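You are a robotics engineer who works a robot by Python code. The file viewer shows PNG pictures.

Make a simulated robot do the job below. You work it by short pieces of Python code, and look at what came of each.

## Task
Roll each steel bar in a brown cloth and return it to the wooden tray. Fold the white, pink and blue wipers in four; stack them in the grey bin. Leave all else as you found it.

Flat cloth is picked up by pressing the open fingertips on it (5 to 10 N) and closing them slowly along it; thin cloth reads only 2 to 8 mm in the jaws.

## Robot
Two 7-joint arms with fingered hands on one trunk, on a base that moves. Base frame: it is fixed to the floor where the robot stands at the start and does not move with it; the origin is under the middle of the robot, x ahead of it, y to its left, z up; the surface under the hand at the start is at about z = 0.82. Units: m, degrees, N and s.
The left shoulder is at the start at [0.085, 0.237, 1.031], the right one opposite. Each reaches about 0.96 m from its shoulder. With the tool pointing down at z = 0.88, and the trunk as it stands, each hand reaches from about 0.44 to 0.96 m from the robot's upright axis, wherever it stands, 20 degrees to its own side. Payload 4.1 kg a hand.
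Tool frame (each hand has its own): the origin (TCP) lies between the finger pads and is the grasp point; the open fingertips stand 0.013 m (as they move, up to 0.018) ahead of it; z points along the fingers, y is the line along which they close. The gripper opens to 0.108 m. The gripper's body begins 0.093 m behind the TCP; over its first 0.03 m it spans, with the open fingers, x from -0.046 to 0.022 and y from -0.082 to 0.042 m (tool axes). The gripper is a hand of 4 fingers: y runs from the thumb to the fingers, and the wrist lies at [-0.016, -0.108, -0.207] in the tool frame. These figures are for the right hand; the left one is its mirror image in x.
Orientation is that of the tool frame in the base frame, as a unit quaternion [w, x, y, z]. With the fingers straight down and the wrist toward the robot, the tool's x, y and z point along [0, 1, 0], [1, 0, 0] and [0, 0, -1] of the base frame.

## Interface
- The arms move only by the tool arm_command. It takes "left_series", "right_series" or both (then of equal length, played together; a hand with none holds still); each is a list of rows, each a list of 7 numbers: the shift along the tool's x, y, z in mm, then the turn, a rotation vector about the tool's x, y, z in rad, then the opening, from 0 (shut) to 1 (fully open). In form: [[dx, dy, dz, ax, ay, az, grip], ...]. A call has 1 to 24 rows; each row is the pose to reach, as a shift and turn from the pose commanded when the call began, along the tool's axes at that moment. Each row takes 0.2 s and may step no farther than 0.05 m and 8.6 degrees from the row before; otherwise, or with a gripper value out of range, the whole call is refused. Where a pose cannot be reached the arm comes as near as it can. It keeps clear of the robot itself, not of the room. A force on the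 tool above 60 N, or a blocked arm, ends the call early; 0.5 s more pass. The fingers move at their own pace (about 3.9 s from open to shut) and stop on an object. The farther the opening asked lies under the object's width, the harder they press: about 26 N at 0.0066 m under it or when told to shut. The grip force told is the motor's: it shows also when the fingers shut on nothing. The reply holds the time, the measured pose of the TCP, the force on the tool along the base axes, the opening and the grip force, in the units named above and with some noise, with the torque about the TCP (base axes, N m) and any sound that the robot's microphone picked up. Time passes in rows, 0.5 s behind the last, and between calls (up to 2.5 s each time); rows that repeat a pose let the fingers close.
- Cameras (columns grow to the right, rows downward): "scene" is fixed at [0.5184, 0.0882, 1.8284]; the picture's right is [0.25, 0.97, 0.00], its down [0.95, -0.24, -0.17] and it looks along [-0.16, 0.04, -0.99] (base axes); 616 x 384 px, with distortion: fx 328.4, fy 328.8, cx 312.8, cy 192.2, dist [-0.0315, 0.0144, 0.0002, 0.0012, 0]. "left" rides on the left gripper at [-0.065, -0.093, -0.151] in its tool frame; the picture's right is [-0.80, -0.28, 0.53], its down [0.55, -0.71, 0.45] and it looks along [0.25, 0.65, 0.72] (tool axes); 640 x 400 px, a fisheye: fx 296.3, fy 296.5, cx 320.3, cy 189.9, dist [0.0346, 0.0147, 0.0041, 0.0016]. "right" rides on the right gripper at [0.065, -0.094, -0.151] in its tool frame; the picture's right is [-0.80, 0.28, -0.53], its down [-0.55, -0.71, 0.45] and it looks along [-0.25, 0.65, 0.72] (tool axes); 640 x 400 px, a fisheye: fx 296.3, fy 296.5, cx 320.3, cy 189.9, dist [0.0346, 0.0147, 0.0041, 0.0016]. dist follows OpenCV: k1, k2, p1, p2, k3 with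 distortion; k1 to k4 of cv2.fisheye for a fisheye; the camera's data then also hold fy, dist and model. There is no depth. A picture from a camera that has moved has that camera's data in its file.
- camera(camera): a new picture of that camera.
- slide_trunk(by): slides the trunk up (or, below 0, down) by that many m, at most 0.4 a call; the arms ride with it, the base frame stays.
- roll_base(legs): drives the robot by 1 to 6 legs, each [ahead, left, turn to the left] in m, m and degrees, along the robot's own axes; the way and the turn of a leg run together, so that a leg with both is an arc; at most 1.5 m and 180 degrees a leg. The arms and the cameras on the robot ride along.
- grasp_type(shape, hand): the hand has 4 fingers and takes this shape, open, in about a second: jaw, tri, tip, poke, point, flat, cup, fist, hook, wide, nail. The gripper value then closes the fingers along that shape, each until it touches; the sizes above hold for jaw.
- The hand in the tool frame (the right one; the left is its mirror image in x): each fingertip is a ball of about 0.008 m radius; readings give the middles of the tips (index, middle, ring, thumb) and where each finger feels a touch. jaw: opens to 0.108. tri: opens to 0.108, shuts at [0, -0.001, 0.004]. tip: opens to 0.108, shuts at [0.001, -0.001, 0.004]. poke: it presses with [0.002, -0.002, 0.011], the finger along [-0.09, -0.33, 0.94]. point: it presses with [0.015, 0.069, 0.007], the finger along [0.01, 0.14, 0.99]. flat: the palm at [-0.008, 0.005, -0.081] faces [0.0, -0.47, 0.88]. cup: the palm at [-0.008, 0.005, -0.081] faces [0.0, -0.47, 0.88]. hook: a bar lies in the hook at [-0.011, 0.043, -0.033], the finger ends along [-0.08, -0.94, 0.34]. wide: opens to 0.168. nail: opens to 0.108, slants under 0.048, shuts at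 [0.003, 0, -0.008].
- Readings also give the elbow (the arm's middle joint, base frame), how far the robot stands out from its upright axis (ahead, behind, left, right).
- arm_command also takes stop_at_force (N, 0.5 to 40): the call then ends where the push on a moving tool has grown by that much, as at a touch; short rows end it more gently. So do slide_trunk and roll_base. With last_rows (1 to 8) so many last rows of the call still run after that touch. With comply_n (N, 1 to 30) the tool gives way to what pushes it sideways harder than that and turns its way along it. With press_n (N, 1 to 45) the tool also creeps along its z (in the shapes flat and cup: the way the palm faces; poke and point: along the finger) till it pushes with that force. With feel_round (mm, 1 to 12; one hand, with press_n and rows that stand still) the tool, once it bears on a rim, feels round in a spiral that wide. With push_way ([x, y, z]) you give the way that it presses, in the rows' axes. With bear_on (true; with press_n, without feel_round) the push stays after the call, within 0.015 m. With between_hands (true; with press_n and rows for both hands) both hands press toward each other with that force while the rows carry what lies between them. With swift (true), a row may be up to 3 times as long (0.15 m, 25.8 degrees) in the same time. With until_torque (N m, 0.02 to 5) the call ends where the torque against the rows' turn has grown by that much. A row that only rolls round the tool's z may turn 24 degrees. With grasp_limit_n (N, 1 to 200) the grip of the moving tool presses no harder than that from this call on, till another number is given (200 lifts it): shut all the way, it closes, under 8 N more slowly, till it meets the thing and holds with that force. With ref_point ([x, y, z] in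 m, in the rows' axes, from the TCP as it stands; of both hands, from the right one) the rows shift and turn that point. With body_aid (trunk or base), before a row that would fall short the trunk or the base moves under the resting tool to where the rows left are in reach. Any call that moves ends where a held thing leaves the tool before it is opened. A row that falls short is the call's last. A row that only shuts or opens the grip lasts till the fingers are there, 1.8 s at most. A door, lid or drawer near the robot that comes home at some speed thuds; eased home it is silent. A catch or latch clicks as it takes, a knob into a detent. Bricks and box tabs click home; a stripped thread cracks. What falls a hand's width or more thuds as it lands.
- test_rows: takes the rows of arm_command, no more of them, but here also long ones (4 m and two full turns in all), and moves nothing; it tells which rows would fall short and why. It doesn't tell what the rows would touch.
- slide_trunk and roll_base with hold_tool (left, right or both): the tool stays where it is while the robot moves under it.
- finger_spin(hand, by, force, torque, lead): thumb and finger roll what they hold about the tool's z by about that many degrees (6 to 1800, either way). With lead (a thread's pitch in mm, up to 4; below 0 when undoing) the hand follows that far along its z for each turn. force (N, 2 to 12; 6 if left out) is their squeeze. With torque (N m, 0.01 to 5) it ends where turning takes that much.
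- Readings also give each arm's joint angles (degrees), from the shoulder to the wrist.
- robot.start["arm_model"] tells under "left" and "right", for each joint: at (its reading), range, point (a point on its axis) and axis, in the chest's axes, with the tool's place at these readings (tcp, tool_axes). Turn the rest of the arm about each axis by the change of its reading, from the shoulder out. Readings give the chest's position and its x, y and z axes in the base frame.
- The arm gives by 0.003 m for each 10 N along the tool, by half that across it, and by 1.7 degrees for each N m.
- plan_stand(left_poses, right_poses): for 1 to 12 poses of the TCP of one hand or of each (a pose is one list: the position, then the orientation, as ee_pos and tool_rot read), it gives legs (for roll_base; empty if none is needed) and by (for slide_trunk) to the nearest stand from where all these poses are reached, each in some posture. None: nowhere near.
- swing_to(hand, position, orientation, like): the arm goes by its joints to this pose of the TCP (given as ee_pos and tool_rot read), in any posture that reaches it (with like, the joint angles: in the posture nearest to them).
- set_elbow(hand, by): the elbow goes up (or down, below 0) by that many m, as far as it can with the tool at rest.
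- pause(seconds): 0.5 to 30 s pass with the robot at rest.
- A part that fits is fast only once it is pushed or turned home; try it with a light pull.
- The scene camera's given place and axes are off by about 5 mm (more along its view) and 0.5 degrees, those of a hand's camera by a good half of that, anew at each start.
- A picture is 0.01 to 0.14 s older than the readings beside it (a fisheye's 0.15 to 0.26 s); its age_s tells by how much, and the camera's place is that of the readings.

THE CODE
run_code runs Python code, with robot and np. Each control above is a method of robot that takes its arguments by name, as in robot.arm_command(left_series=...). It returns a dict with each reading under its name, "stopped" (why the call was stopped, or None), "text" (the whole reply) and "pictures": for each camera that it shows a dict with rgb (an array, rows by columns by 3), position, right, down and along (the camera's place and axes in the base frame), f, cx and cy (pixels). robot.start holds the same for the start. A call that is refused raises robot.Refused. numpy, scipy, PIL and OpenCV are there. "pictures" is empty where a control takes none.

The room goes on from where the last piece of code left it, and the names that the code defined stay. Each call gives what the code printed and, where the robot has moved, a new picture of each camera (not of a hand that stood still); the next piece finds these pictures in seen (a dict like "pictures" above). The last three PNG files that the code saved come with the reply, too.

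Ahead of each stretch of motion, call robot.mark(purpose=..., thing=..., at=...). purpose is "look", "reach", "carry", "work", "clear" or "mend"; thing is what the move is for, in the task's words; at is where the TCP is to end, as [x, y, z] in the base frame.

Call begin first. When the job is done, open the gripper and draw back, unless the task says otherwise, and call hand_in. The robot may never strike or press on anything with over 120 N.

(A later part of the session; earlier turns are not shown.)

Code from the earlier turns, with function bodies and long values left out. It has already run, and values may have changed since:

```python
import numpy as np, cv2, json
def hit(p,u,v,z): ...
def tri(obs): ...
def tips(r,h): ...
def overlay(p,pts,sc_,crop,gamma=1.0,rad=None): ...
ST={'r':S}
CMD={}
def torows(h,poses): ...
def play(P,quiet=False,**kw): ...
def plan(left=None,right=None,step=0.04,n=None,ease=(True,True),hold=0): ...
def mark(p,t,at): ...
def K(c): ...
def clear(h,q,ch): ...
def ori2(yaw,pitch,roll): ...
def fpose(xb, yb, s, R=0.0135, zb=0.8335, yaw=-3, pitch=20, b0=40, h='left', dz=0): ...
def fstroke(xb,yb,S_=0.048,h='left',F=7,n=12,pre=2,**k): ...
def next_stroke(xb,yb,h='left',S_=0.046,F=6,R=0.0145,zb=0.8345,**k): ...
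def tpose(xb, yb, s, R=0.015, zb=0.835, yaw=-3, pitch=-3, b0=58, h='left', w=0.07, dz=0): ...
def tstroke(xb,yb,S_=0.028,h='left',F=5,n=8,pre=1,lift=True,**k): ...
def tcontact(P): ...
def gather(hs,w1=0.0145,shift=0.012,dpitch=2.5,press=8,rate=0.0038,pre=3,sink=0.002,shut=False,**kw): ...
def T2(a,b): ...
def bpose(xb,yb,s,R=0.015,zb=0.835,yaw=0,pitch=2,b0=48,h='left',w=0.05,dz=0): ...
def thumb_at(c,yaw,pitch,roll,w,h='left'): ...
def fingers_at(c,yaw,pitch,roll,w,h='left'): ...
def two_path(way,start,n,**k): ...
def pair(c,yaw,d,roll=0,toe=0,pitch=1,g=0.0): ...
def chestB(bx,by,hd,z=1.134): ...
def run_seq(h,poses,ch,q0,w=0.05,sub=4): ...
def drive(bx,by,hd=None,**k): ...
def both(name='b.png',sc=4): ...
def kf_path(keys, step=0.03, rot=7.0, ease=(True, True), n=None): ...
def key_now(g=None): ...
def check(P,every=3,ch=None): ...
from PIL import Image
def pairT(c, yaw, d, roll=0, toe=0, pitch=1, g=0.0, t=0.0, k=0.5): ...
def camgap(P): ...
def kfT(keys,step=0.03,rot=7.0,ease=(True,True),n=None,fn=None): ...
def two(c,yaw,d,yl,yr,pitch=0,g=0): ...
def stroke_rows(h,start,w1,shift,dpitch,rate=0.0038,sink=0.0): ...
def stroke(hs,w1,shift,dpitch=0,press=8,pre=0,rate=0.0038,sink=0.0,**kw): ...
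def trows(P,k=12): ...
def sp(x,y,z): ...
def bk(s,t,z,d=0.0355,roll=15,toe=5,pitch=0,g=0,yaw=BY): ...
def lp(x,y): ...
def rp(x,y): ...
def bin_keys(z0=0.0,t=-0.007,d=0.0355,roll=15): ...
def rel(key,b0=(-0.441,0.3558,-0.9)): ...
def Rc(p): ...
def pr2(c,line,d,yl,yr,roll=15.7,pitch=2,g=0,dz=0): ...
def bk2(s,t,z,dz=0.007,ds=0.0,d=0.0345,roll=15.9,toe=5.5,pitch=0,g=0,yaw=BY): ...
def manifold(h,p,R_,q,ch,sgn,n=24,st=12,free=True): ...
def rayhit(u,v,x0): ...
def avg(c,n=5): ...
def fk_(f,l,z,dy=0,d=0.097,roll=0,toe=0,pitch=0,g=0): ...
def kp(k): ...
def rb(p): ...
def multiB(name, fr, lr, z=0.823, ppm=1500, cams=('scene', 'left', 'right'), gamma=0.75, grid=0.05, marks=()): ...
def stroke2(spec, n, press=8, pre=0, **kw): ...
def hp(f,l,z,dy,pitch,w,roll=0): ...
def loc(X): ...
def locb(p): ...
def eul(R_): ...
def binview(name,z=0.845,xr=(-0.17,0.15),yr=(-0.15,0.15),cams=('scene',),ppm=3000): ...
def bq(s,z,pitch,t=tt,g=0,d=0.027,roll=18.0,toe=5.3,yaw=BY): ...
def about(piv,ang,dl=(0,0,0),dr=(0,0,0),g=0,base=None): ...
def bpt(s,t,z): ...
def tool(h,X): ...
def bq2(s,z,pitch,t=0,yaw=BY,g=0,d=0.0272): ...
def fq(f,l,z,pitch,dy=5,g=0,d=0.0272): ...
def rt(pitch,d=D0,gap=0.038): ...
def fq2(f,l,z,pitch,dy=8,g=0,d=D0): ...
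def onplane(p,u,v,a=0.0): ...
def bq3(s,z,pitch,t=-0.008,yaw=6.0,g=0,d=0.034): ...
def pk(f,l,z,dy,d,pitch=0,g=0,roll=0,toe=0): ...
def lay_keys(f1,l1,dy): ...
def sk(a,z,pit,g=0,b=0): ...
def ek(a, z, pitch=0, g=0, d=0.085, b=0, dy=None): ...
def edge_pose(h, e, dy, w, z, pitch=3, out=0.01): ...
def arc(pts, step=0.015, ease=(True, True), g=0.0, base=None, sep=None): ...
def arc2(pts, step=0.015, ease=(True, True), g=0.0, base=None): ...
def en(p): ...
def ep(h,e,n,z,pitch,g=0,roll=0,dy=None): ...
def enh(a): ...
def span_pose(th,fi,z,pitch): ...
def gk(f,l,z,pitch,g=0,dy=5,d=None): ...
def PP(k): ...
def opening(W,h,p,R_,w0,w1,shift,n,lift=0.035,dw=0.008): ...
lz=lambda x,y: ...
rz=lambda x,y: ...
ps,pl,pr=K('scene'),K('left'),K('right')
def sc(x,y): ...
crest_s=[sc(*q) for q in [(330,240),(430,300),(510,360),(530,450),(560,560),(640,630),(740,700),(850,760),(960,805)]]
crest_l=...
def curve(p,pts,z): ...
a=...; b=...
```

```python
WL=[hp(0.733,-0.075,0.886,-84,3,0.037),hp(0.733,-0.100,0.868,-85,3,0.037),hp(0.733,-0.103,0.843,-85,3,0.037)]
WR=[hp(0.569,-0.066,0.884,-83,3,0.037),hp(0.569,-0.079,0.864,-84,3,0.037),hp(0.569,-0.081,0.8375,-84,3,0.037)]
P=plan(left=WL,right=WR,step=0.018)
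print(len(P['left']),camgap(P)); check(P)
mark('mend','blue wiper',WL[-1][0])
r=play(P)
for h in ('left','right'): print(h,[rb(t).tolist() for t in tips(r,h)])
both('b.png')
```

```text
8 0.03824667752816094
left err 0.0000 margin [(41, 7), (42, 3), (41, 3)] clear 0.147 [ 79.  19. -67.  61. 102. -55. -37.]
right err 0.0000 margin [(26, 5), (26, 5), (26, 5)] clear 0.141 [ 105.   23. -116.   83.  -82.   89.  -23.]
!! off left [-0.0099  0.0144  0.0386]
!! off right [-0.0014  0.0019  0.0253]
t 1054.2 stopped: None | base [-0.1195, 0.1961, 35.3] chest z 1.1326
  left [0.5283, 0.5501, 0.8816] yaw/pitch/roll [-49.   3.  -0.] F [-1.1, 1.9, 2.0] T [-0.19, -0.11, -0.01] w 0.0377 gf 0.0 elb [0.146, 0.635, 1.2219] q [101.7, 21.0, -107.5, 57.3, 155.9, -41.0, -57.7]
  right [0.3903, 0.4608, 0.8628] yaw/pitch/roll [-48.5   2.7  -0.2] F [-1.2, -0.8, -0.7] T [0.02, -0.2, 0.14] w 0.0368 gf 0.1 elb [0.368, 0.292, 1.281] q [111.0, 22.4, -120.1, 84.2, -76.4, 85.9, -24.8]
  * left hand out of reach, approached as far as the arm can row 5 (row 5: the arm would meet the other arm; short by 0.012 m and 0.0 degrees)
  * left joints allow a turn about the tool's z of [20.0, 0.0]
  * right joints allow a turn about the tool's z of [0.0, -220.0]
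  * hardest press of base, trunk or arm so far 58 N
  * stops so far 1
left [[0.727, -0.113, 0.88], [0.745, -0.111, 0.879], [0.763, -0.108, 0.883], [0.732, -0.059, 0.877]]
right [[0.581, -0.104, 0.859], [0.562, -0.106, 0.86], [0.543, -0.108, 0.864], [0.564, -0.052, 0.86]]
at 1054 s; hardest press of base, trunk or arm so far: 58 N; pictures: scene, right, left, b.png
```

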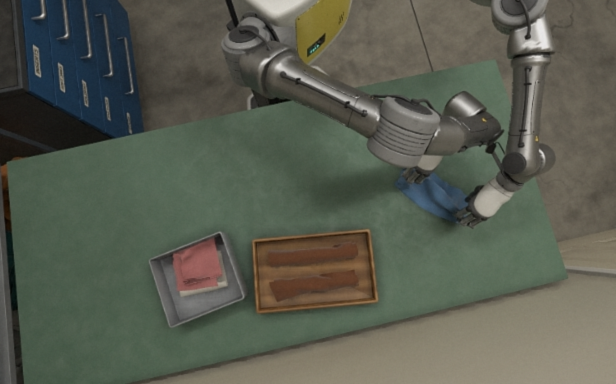

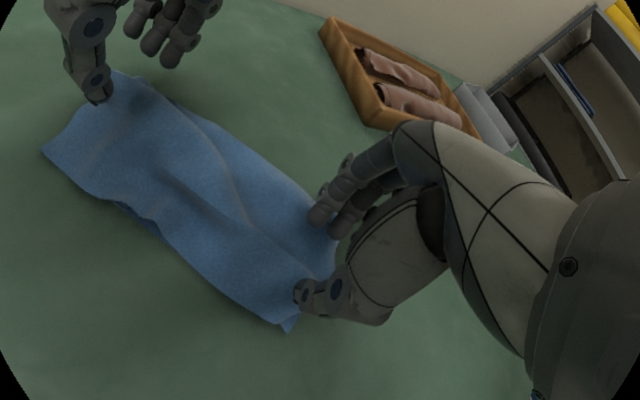

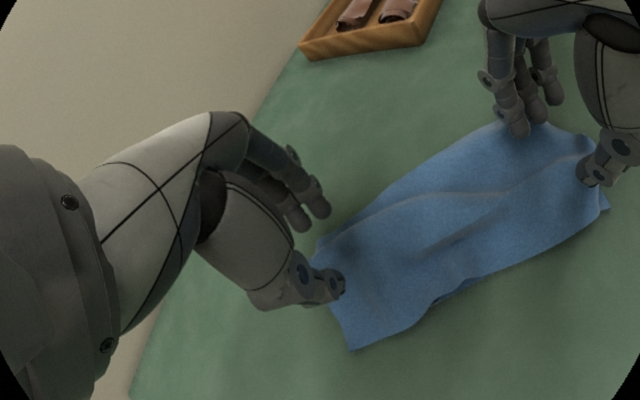

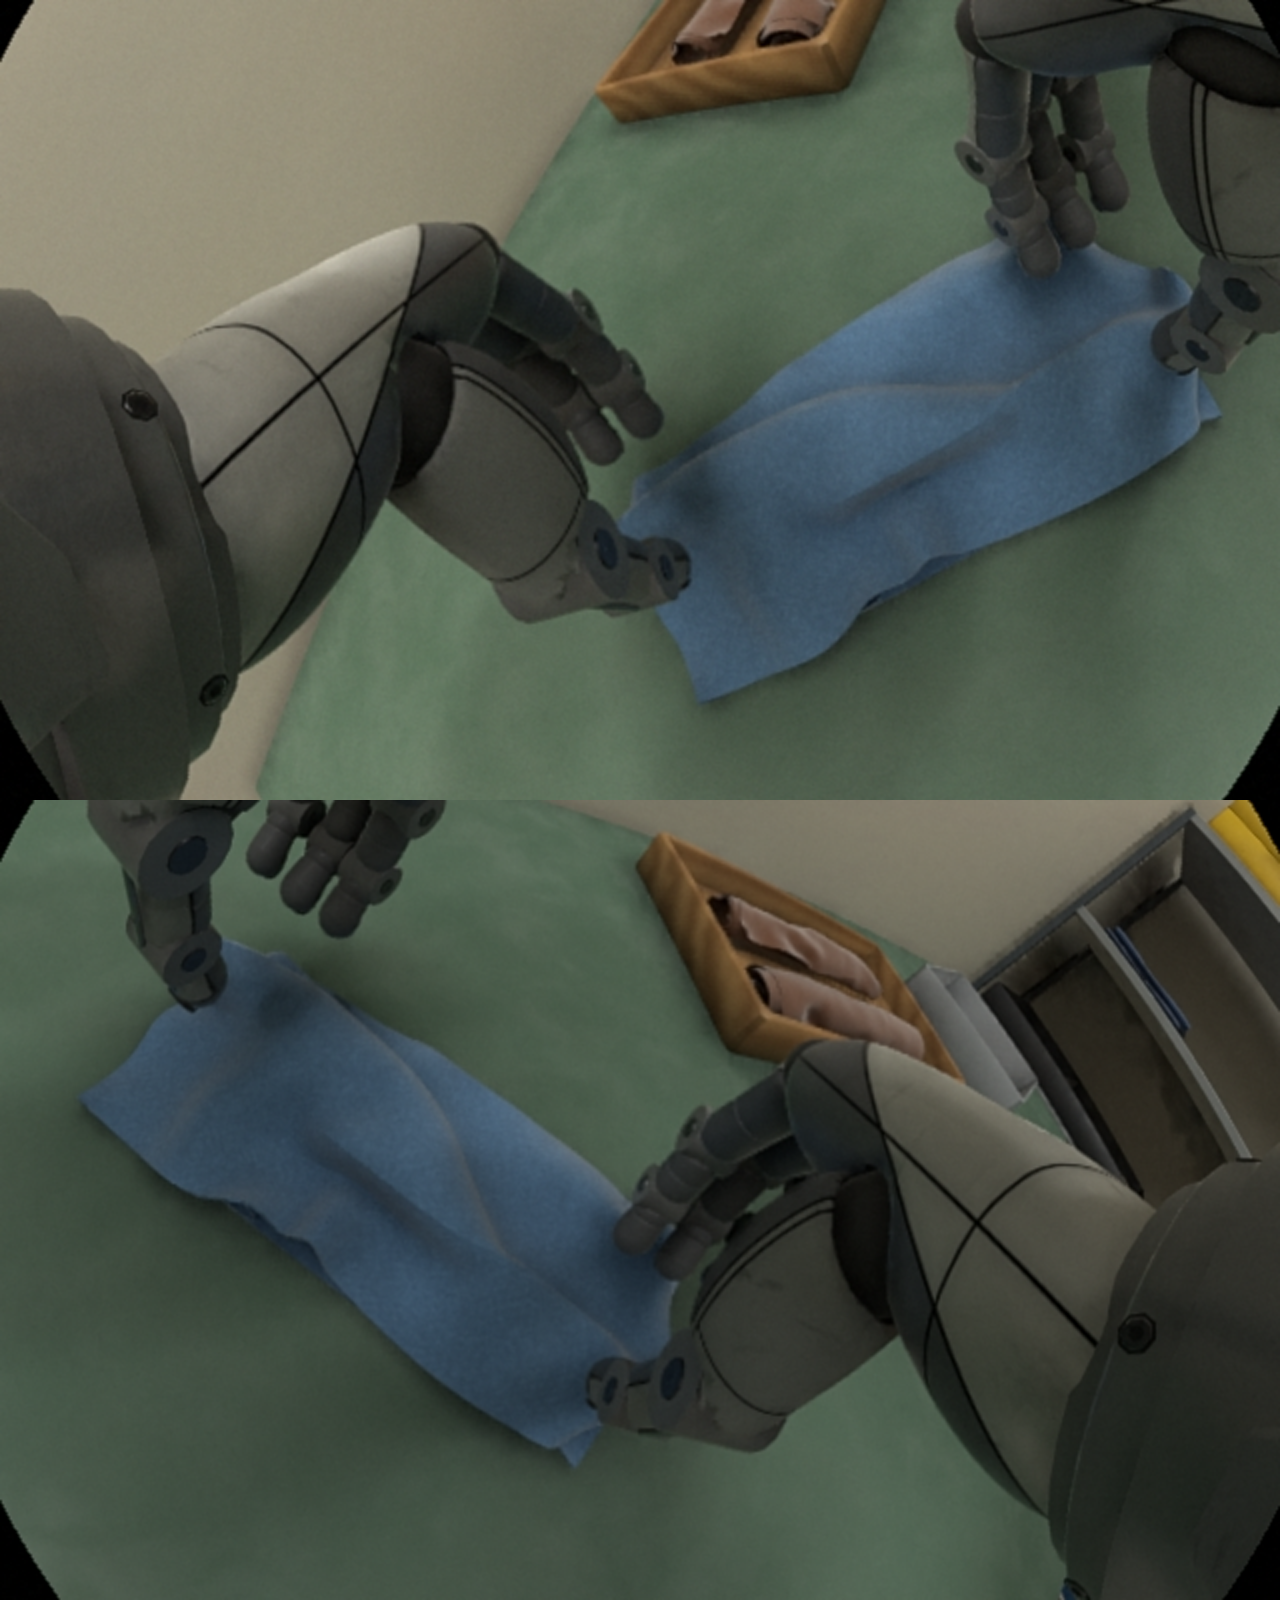

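```python
def tr(P):
    n=len(P['left']) if 'left' in P else len(P['right']); idx=np.unique(np.linspace(0,n-1,min(n,24)).round().astype(int))
    r=robot.test_rows(**{h+'_series':torows(h,[P[h][i] for i in idx]) for h in P}); return r['text']
for fl,fr,yl,yr,rl in [(0.733,0.569,-85,-84,0),(0.740,0.566,-82,-80,0),(0.740,0.566,-78,-76,0),(0.738,0.566,-82,-80,-5),(0.738,0.566,-82,-80,5)]:
    WL=[hp(fl,-0.101,0.866,yl,3,0.037,rl),hp(fl,-0.103,0.843,yl,3,0.037,rl),hp(fl,-0.13,0.89,yl,3,0.037,rl),hp(fl,-0.19,0.86,yl,3,0.037,rl)]
    WR=[hp(fr,-0.081,0.852,yr,3,0.037),hp(fr,-0.081,0.8375,yr,3,0.037),hp(fr,-0.12,0.89,yr,3,0.037),hp(fr,-0.19,0.86,yr,3,0.037)]
    P=plan(left=WL,right=WR,step=0.018)
    print((fl,fr,yl,yr,rl),round(camgap(P),3),tr(P)[:500]);print()
```

```text
(0.733, 0.569, -85, -84, 0) 0.039 every row is in reach
left fingertips at the last pose, as now bent (base frame): [[0.599, 0.438, 0.857], [0.614, 0.45, 0.857], [0.626, 0.462, 0.861], [0.573, 0.486, 0.856]]
right fingertips at the last pose, as now bent (base frame): [[0.479, 0.356, 0.857], [0.464, 0.343, 0.858], [0.451, 0.331, 0.862], [0.436, 0.388, 0.856]]

(0.74, 0.566, -82, -80, 0) 0.052 every row is in reach
left fingertips at the last pose, as now bent (base frame): [[0.606, 0.443, 0.857], [0.62, 0.456, 0.857], [0.632, 0.468, 0.861], [0.577, 0.489, 0.856]]
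right fingertips at the last pose, as now bent (base frame): [[0.477, 0.356, 0.857], [0.464, 0.342, 0.858], [0.451, 0.329, 0.862], [0.432, 0.385, 0.856]]

(0.74, 0.566, -78, -76, 0) 0.049 left hand would fall short: row 11, 12, 13, 14 (row 11: the arm would meet the other arm; short by 0.009 m and 0.0 degrees; the last pose is in reach with the trunk moved by -0.1 m; with body_aid the robot looks for a place from which the rows are in reach)
left fingertips at the last pose, as now bent (base frame): [[0.608, 0.443, 0.857], [0.621, 0.457, 0.857], [0.632, 0.471, 0.861], [0.576, 0.488, 0.856]]
right fingertips at the last pose, as now bent (base frame): [[0.478, 0.357, 0.857], [0.4

(0.738, 0.566, -82, -80, -5) 0.053 left hand would fall short: row 11, 12 (row 11: the arm would meet the other arm; short by 0.012 m and 0.0 degrees; the last pose is in reach with the trunk moved by -0.15 m; with body_aid the robot looks for a place from which the rows are in reach)
left fingertips at the last pose, as now bent (base frame): [[0.604, 0.441, 0.858], [0.618, 0.454, 0.857], [0.63, 0.467, 0.859], [0.575, 0.488, 0.855]]
right fingertips at the last pose, as now bent (base frame): [[0.477, 0.356, 0.857], [0.464, 0.34

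(0.738, 0.566, -82, -80, 5) 0.042 left hand would fall short: row 4 (row 4: the arm would meet the other arm; short by 0.01 m and 0.0 degrees; the last pose is in reach with the trunk moved by -0.1 m; with body_aid the robot looks for a place from which the rows are in reach)
right hand would fall short: row 4 (row 4: the arm would meet the other arm; short by 0.01 m and 0.0 degrees; another posture of the arm reaches the last pose; with body_aid the robot looks for a place from which the rows are in reach)
left fingertips at th
at 1054 s; hardest press of base, trunk or arm so far: 58 N; pictures: scene
```

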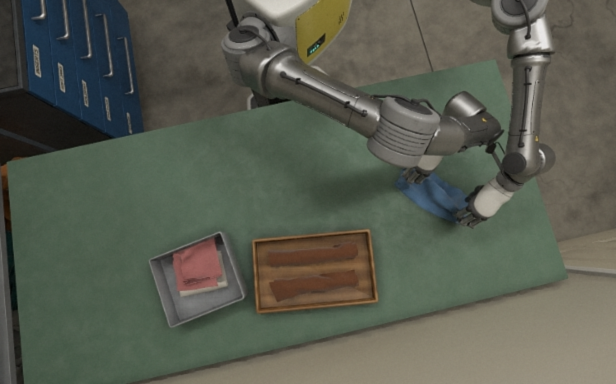

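```python
WL=[hp(0.739,-0.100,0.868,-84,3,0.037),hp(0.739,-0.103,0.843,-84,3,0.037)]
WR=[hp(0.567,-0.081,0.853,-82,3,0.037),hp(0.567,-0.081,0.8375,-82,3,0.037)]
P=plan(left=WL,right=WR,step=0.014)
t=tr(P); print(len(P['left']),t[:200])
if t.startswith('every'):
    r=play(P)
    for h in ('left','right'): print(h,[rb(t).tolist() for t in tips(r,h)])
    both('b.png')
```

```text
5 every row is in reach
left fingertips at the last pose, as now bent (base frame): [[0.554, 0.513, 0.84], [0.569, 0.525, 0.84], [0.58, 0.537, 0.844], [0.527, 0.56, 0.839]]
right fingertips at the last 
t 1055.7 stopped: None | base [-0.1195, 0.1961, 35.3] chest z 1.1326
  left [0.5434, 0.5392, 0.8427] yaw/pitch/roll [-49.   3.  -0.] F [-0.7, 2.5, -0.2] T [-0.49, -0.15, 0.04] w 0.0377 gf 0.0 elb [0.16, 0.619, 1.181] q [96.8, 16.3, -104.6, 50.6, 151.6, -41.9, -57.9]
  right [0.3909, 0.4577, 0.8376] yaw/pitch/roll [-46.8   3.2  -0. ] F [-2.2, 0.7, 1.5] T [-0.05, -0.15, 0.22] w 0.0367 gf 0.1 elb [0.369, 0.298, 1.266] q [109.1, 21.0, -121.1, 84.4, -78.7, 84.0, -24.0]
  * left joints allow a turn about the tool's z of [10.0, 0.0]
  * right joints allow a turn about the tool's z of [0.0, -210.0]
  * hardest press of base, trunk or arm so far 58 N
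  * stops so far 1
left [[0.733, -0.131, 0.841], [0.752, -0.129, 0.84], [0.769, -0.126, 0.844], [0.738, -0.077, 0.838]]
right [[0.58, -0.106, 0.834], [0.561, -0.109, 0.835], [0.543, -0.112, 0.839], [0.562, -0.055, 0.834]]
at 1056 s; hardest press of base, trunk or arm so far: 58 N; pictures: scene, right, left, b.png
```

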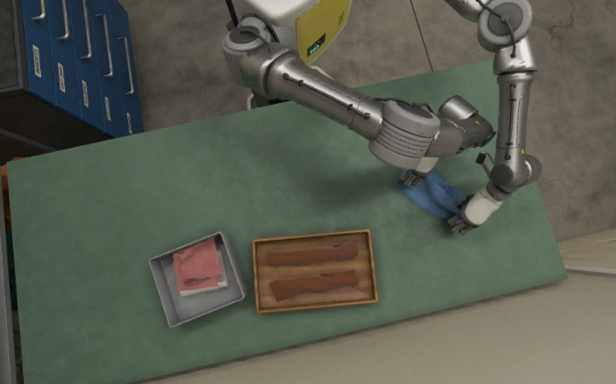

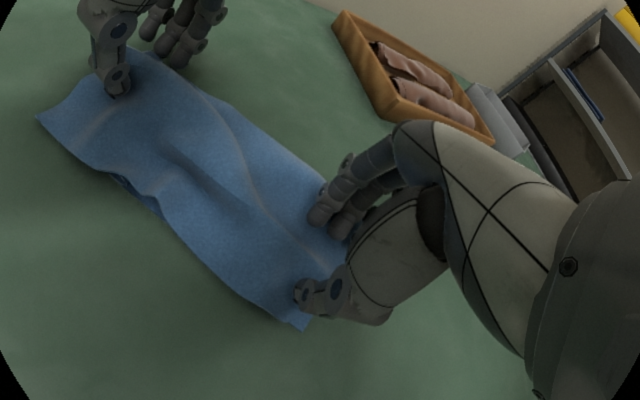

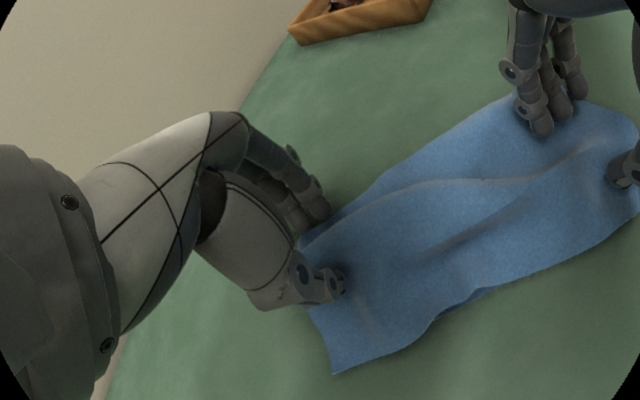

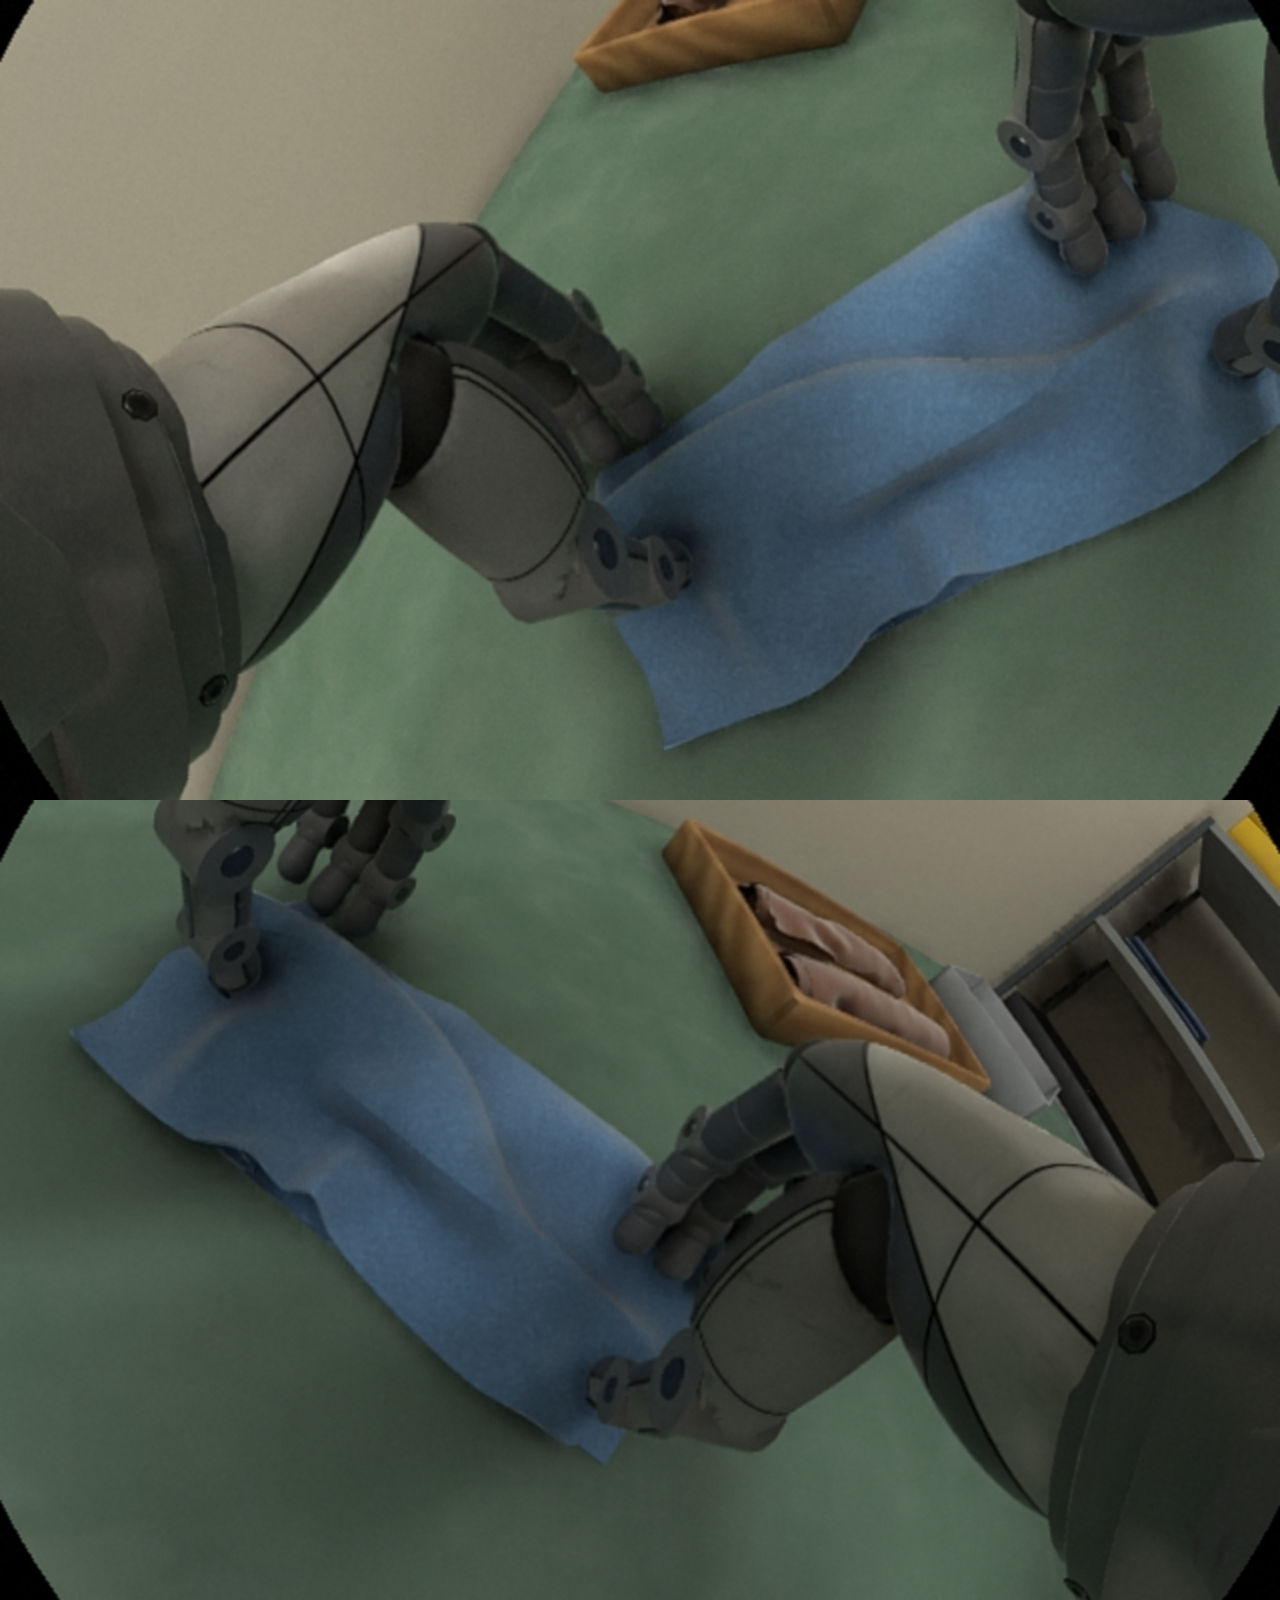

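```python
P={}
for h,dz in (('left',0.0),('right',0.001)):
    p,R_=CMD[h]
    P[h]=[(p+[0,0,dz*s],R_,w/0.108) for s,w in zip(np.linspace(0.2,1,6),[0.031,0.025,0.019,0.0135,0,0])]+[(p+[0,0,dz],R_,0)]*2
r=play(P,grasp_limit_n=10)
print(r['left_gripper_width'],r['right_gripper_width'])
WL=[hp(0.739,-0.108,0.870,-84,3,0),hp(0.739,-0.125,0.905,-84,3,0)]
WR=[hp(0.567,-0.088,0.866,-82,3,0),hp(0.567,-0.115,0.905,-82,3,0)]
P=plan(left=WL,right=WR,step=0.016)
t=tr(P); print(t[:100])
if t.startswith('every') and min(r['left_gripper_width'],r['right_gripper_width'])>0.0008:
    mark('mend','blue wiper',WL[-1][0])
    r=play(P)
both('b.png')
```

```text
t 1056.6 stopped: stopped in row 1 (right hand): the held thing left the tool; the commanded pose is now the measured one | base [-0.1195, 0.1961, 35.3] chest z 1.1326
  left [0.5434, 0.539, 0.8427] yaw/pitch/roll [-49.   3.  -0.] F [-0.6, 2.4, -0.3] T [-0.49, -0.12, 0.05] w 0.0288 gf 5.7 elb [0.16, 0.619, 1.181] q [96.9, 16.3, -104.6, 50.6, 151.6, -41.9, -57.9]
  right [0.391, 0.4575, 0.8374] yaw/pitch/roll [-46.8   3.2  -0. ] F [-2.0, 0.5, 0.8] T [-0.08, -0.18, 0.22] w 0.0283 gf 0.0 elb [0.369, 0.298, 1.265] q [109.1, 21.0, -121.1, 84.4, -78.7, 84.0, -24.0]
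  * left joints allow a turn about the tool's z of [10.0, 0.0]
  * right joints allow a turn about the tool's z of [0.0, -210.0]
  * hardest press of base, trunk or arm so far 58 N
  * stops so far 1
  * stopped in row 1 (right hand) the held thing left the tool; the commanded pose is now the measured one
0.0288 0.0283
every row is in reach
left fingertips at the last pose, as now bent (base frame): [[0.562, 0.5, 0.90
t 1060.0 stopped: None | base [-0.1195, 0.1961, 35.3] chest z 1.133
  left [0.556, 0.5205, 0.9046] yaw/pitch/roll [-49.    2.9   0. ] F [-1.0, 2.2, 0.9] T [-0.3, -0.23, -0.14] w 0.0 gf 2.9 elb [0.164, 0.602, 1.221] q [103.1, 15.6, -106.0, 49.8, 155.6, -44.7, -55.4]
  right [0.4102, 0.4292, 0.9048] yaw/pitch/roll [-46.7   3.    0. ] F [-1.1, 0.4, -1.9] T [-0.11, -0.2, 0.18] w 0.0 gf 2.9 elb [0.439, 0.21, 1.201] q [93.1, 35.1, -88.0, 91.2, -99.6, 112.6, -26.6]
  * left joints allow a turn about the tool's z of [10.0, 0.0]
  * right joints allow a turn about the tool's z of [0.0, -130.0]
  * hardest press of base, trunk or arm so far 58 N
  * stops so far 1
at 1060 s; hardest press of base, trunk or arm so far: 58 N; pictures: scene, right, left, b.png
```

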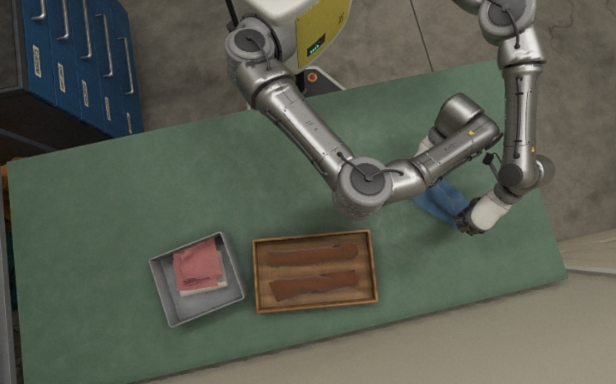

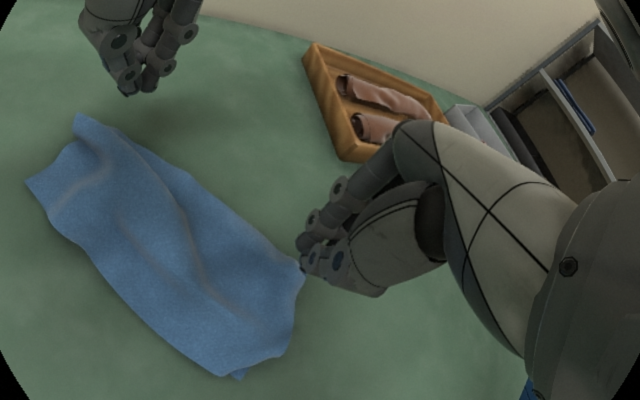

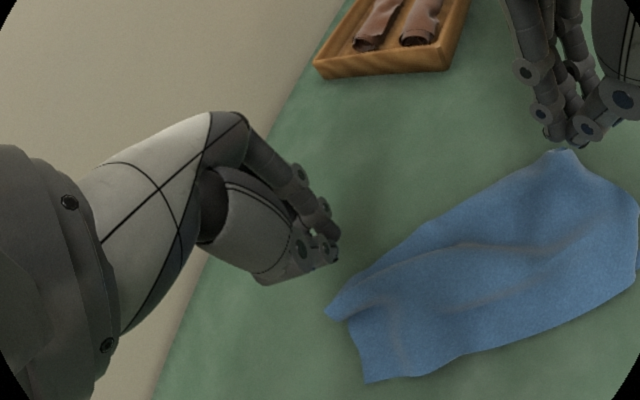

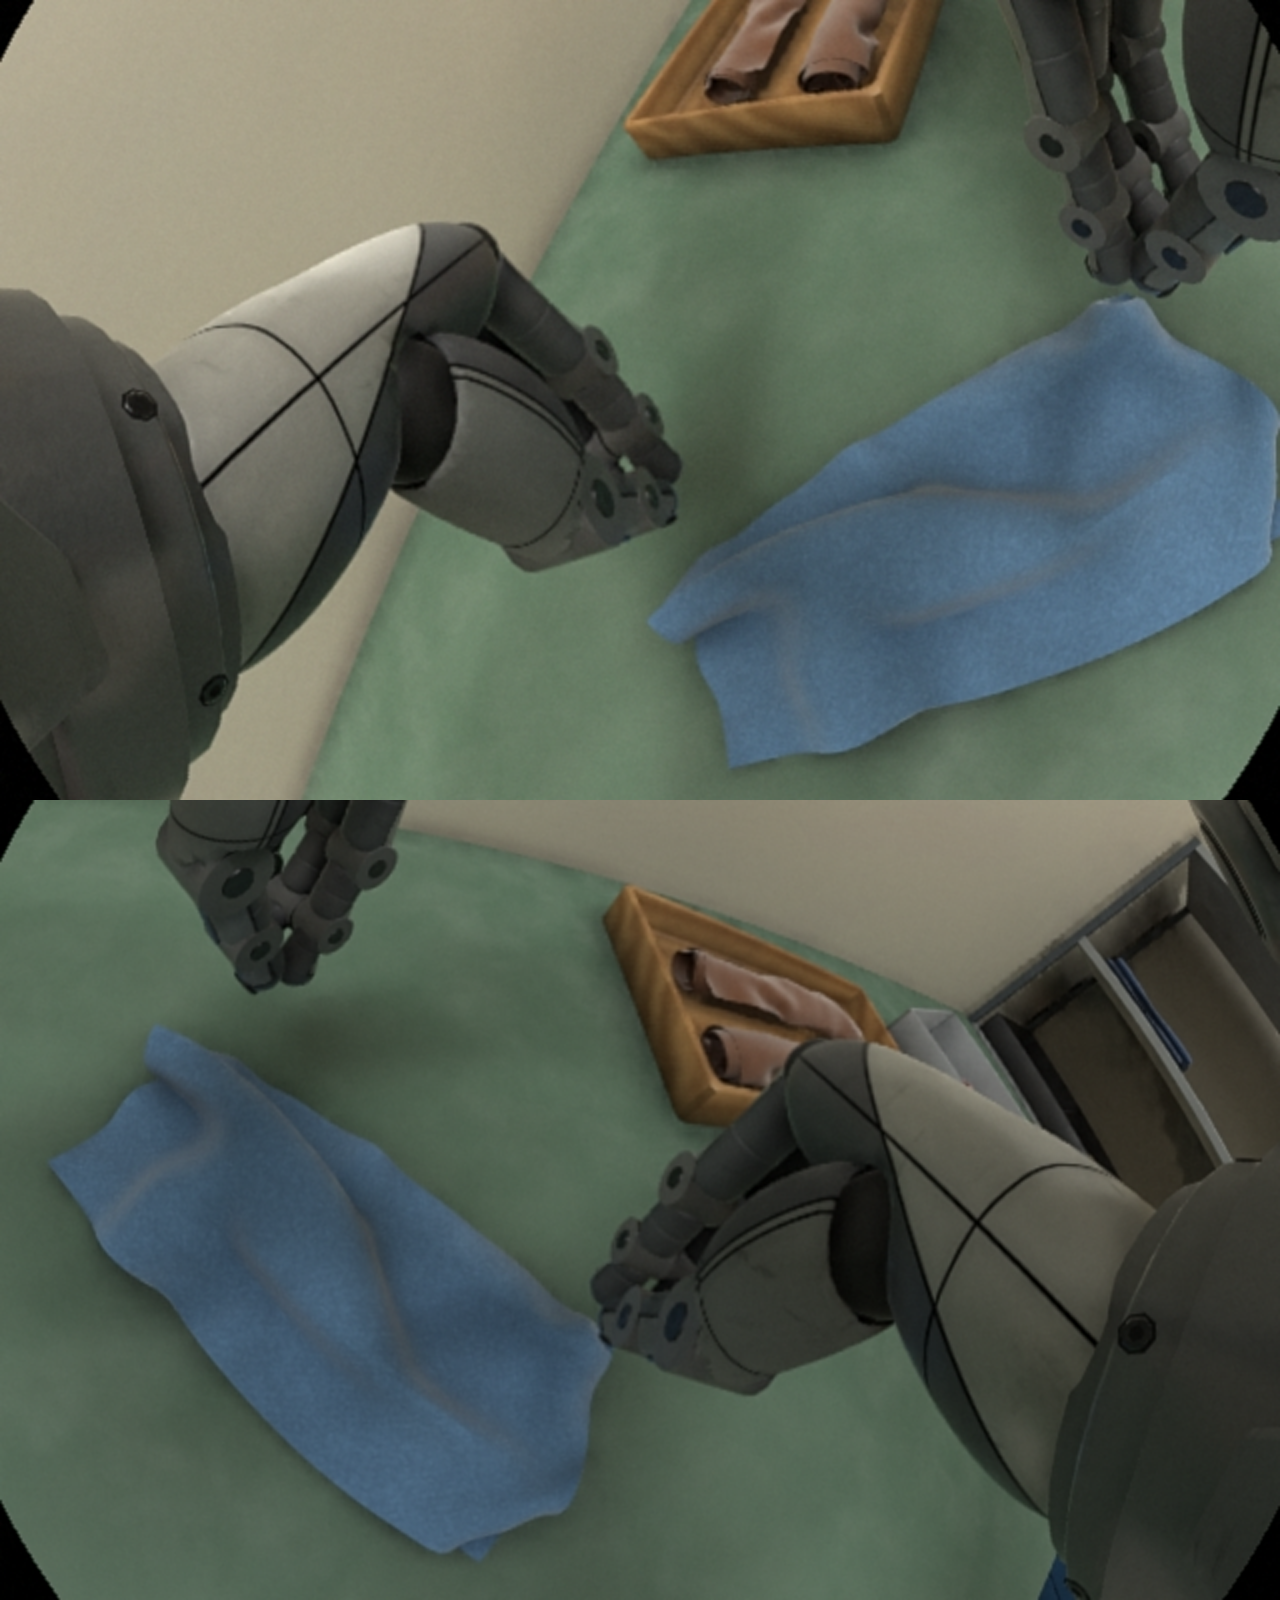

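```python
for c in ['left','right','scene']: avg(c,5)
multiB('o.png',(0.5,0.82),(-0.2,0.02),z=0.848,ppm=2600)
multiB('o2.png',(0.5,0.82),(-0.2,0.02),z=0.824,ppm=2600)
pl,pr=K('left'),K('right')
X,e=tri([(pl,650/2,624/2),(pr,157/2,(1027-800)/2)]); print('ridge far tip',rb(X),e)
X,e=tri([(pl,730/2,768/2),(pr,50/2,(1162-800)/2)]); print('A',rb(X),e)
```

```text
ridge far tip [ 0.768 -0.1    0.859] [0.0007, 0.0007]
A [ 0.761 -0.042  0.834] [0.0, 0.0]
at 1060 s; hardest press of base, trunk or arm so far: 58 N; pictures: o.png, o2.png
```

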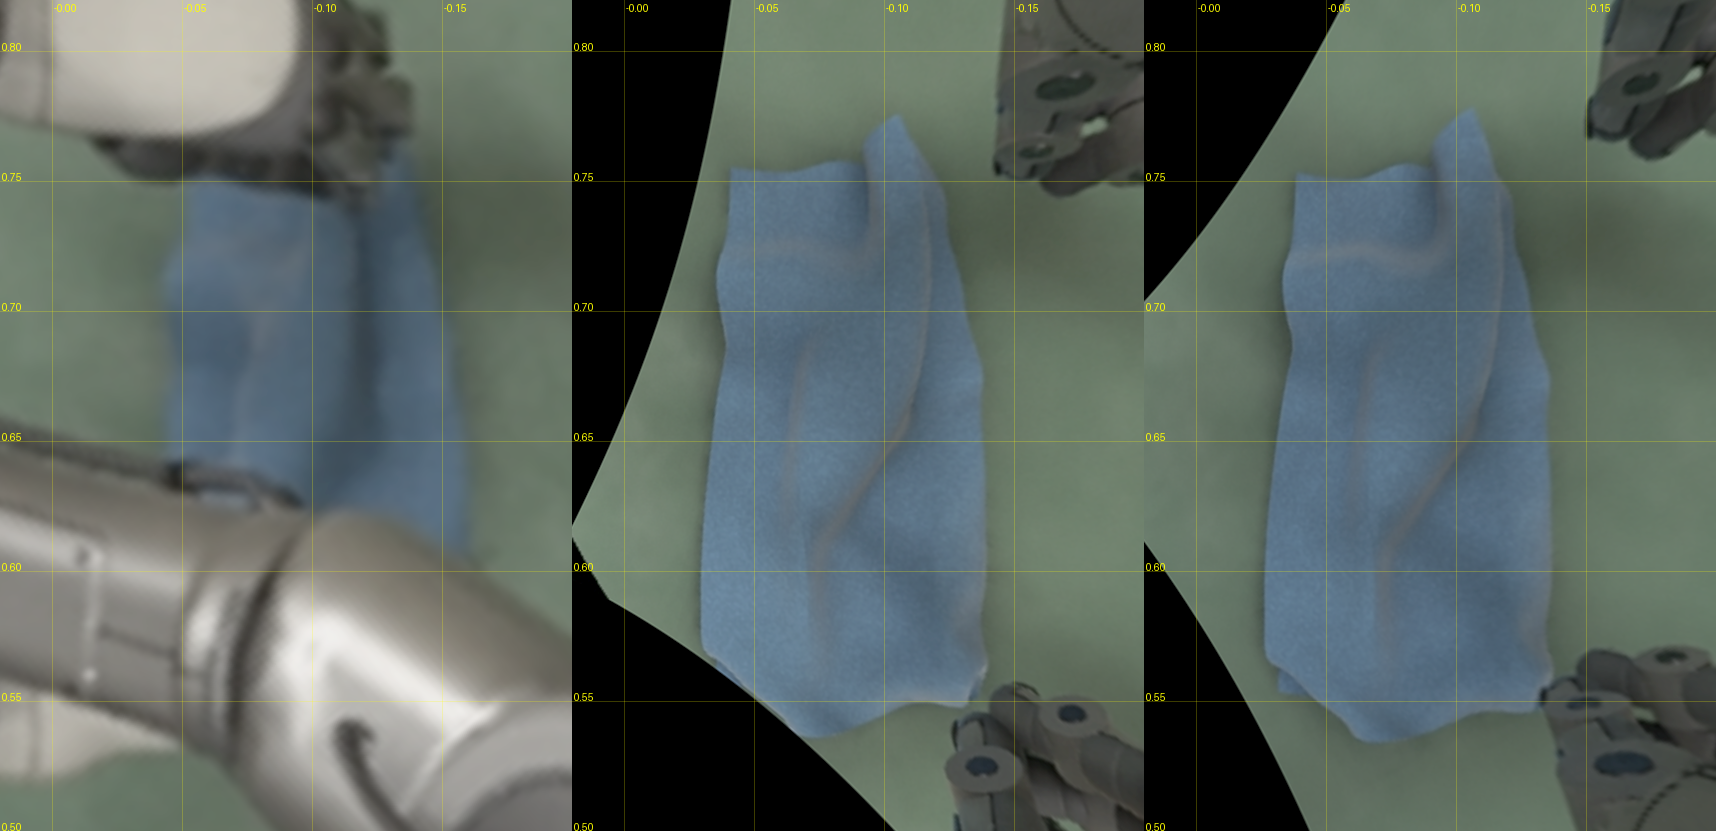

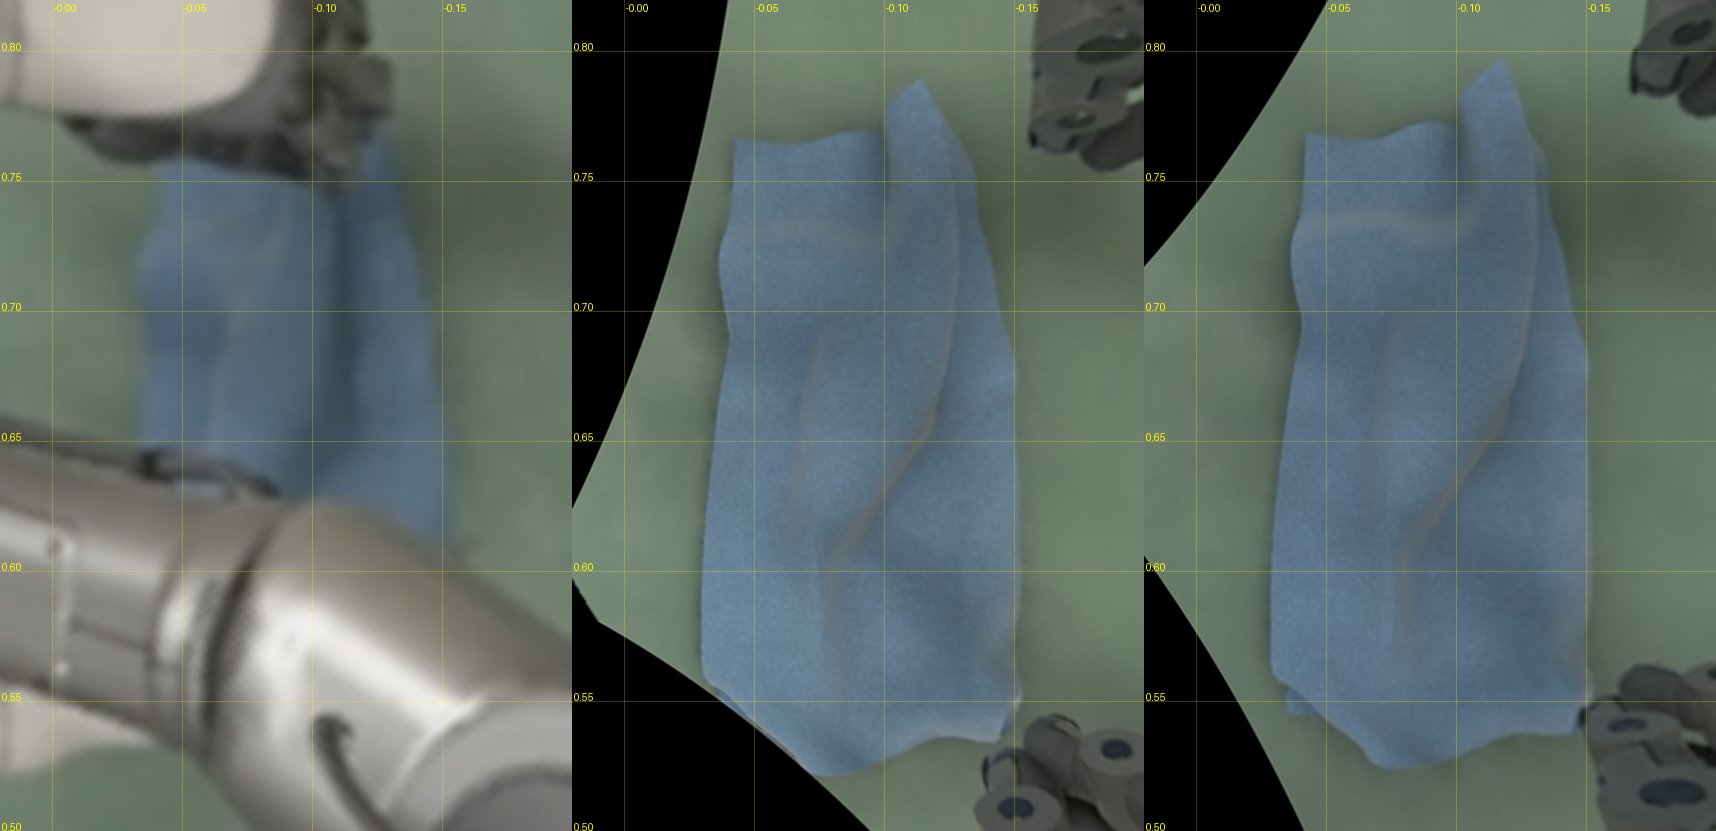

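```python
WL=[hp(0.739,-0.108,0.888,-84,3,0.026),hp(0.739,-0.104,0.868,-84,3,0.036),hp(0.739,-0.104,0.8455,-84,3,0.036)]
WR=[hp(0.568,-0.088,0.886,-82,3,0.026),hp(0.568,-0.078,0.862,-82,3,0.037),hp(0.568,-0.077,0.837,-82,3,0.037)]
P=plan(left=WL,right=WR,n=9)
t=tr(P); print(len(P['left']),t[:200])
def close_soft(hs,ws,limit=10,tries=4):
    base={h:CMD[h] for h in hs}
    for k in range(tries):
        wn=max(ST['r'][h+'_gripper_width'] for h in hs)
        seq=[w for w in ws if w<wn-0.002 or w==0]
        P={h:[(base[h][0],base[h][1],w/0.108) for w in seq] for h in hs}
        r=play(P,quiet=True,grasp_limit_n=limit)
        print('close',r['stopped'],[(r[h+'_gripper_width'],r[h+'_gripper_force']) for h in hs])
        if not r['stopped']: break
    return r
if t.startswith('every'):
    mark('mend','blue wiper',WL[-1][0])
    r=play(P)
    r=close_soft(['left','right'],[0.031,0.025,0.019,0.0135,0,0,0,0])
    for h in ('left','right'): print(h,[rb(t).tolist() for t in tips(r,h)])
    both('b.png')
```

```text
9 every row is in reach
left fingertips at the last pose, as now bent (base frame): [[0.54, 0.527, 0.842], [0.552, 0.542, 0.842], [0.566, 0.553, 0.846], [0.538, 0.54, 0.843]]
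right fingertips at the las
!! off left [ 0.0046 -0.0074  0.0493]
!! off right [ 0.0092 -0.0132  0.0544]
t 1062.3 stopped: None | base [-0.1195, 0.1961, 35.3] chest z 1.1316
  left [0.5483, 0.531, 0.8948] yaw/pitch/roll [-49.   3.  -0.] F [0.7, 2.8, 0.6] T [-0.36, 0.0, -0.23] w 0.0228 gf 0.0 elb [0.163, 0.602, 1.225] q [104.2, 15.8, -111.1, 49.9, 162.9, -44.0, -60.0]
  right [0.3978, 0.4484, 0.8914] yaw/pitch/roll [-46.7   3.1   0.1] F [-0.6, -0.2, 0.0] T [0.12, -0.09, 0.24] w 0.0223 gf 0.0 elb [0.43, 0.231, 1.19] q [92.7, 31.3, -88.2, 88.2, -99.9, 112.5, -25.8]
  * left hand out of reach, approached as far as the arm can row 3 (row 3: the arm would meet the other arm; short by 0.005 m and 0.0 degrees)
  * left joints allow a turn about the tool's z of [10.0, 0.0]
  * right joints allow a turn about the tool's z of [0.0, -130.0]
  * hardest press of base, trunk or arm so far 58 N
  * stops so far 1
close None [(0.0, 3.4), (0.0, 2.6)]
left [[0.729, -0.118, 0.891], [0.748, -0.114, 0.893], [0.766, -0.114, 0.895], [0.737, -0.107, 0.892]]
right [[0.577, -0.096, 0.887], [0.559, -0.098, 0.887], [0.542, -0.101, 0.89], [0.568, -0.086, 0.888]]
at 1065 s; hardest press of base, trunk or arm so far: 58 N; pictures: scene, right, left, b.png
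```

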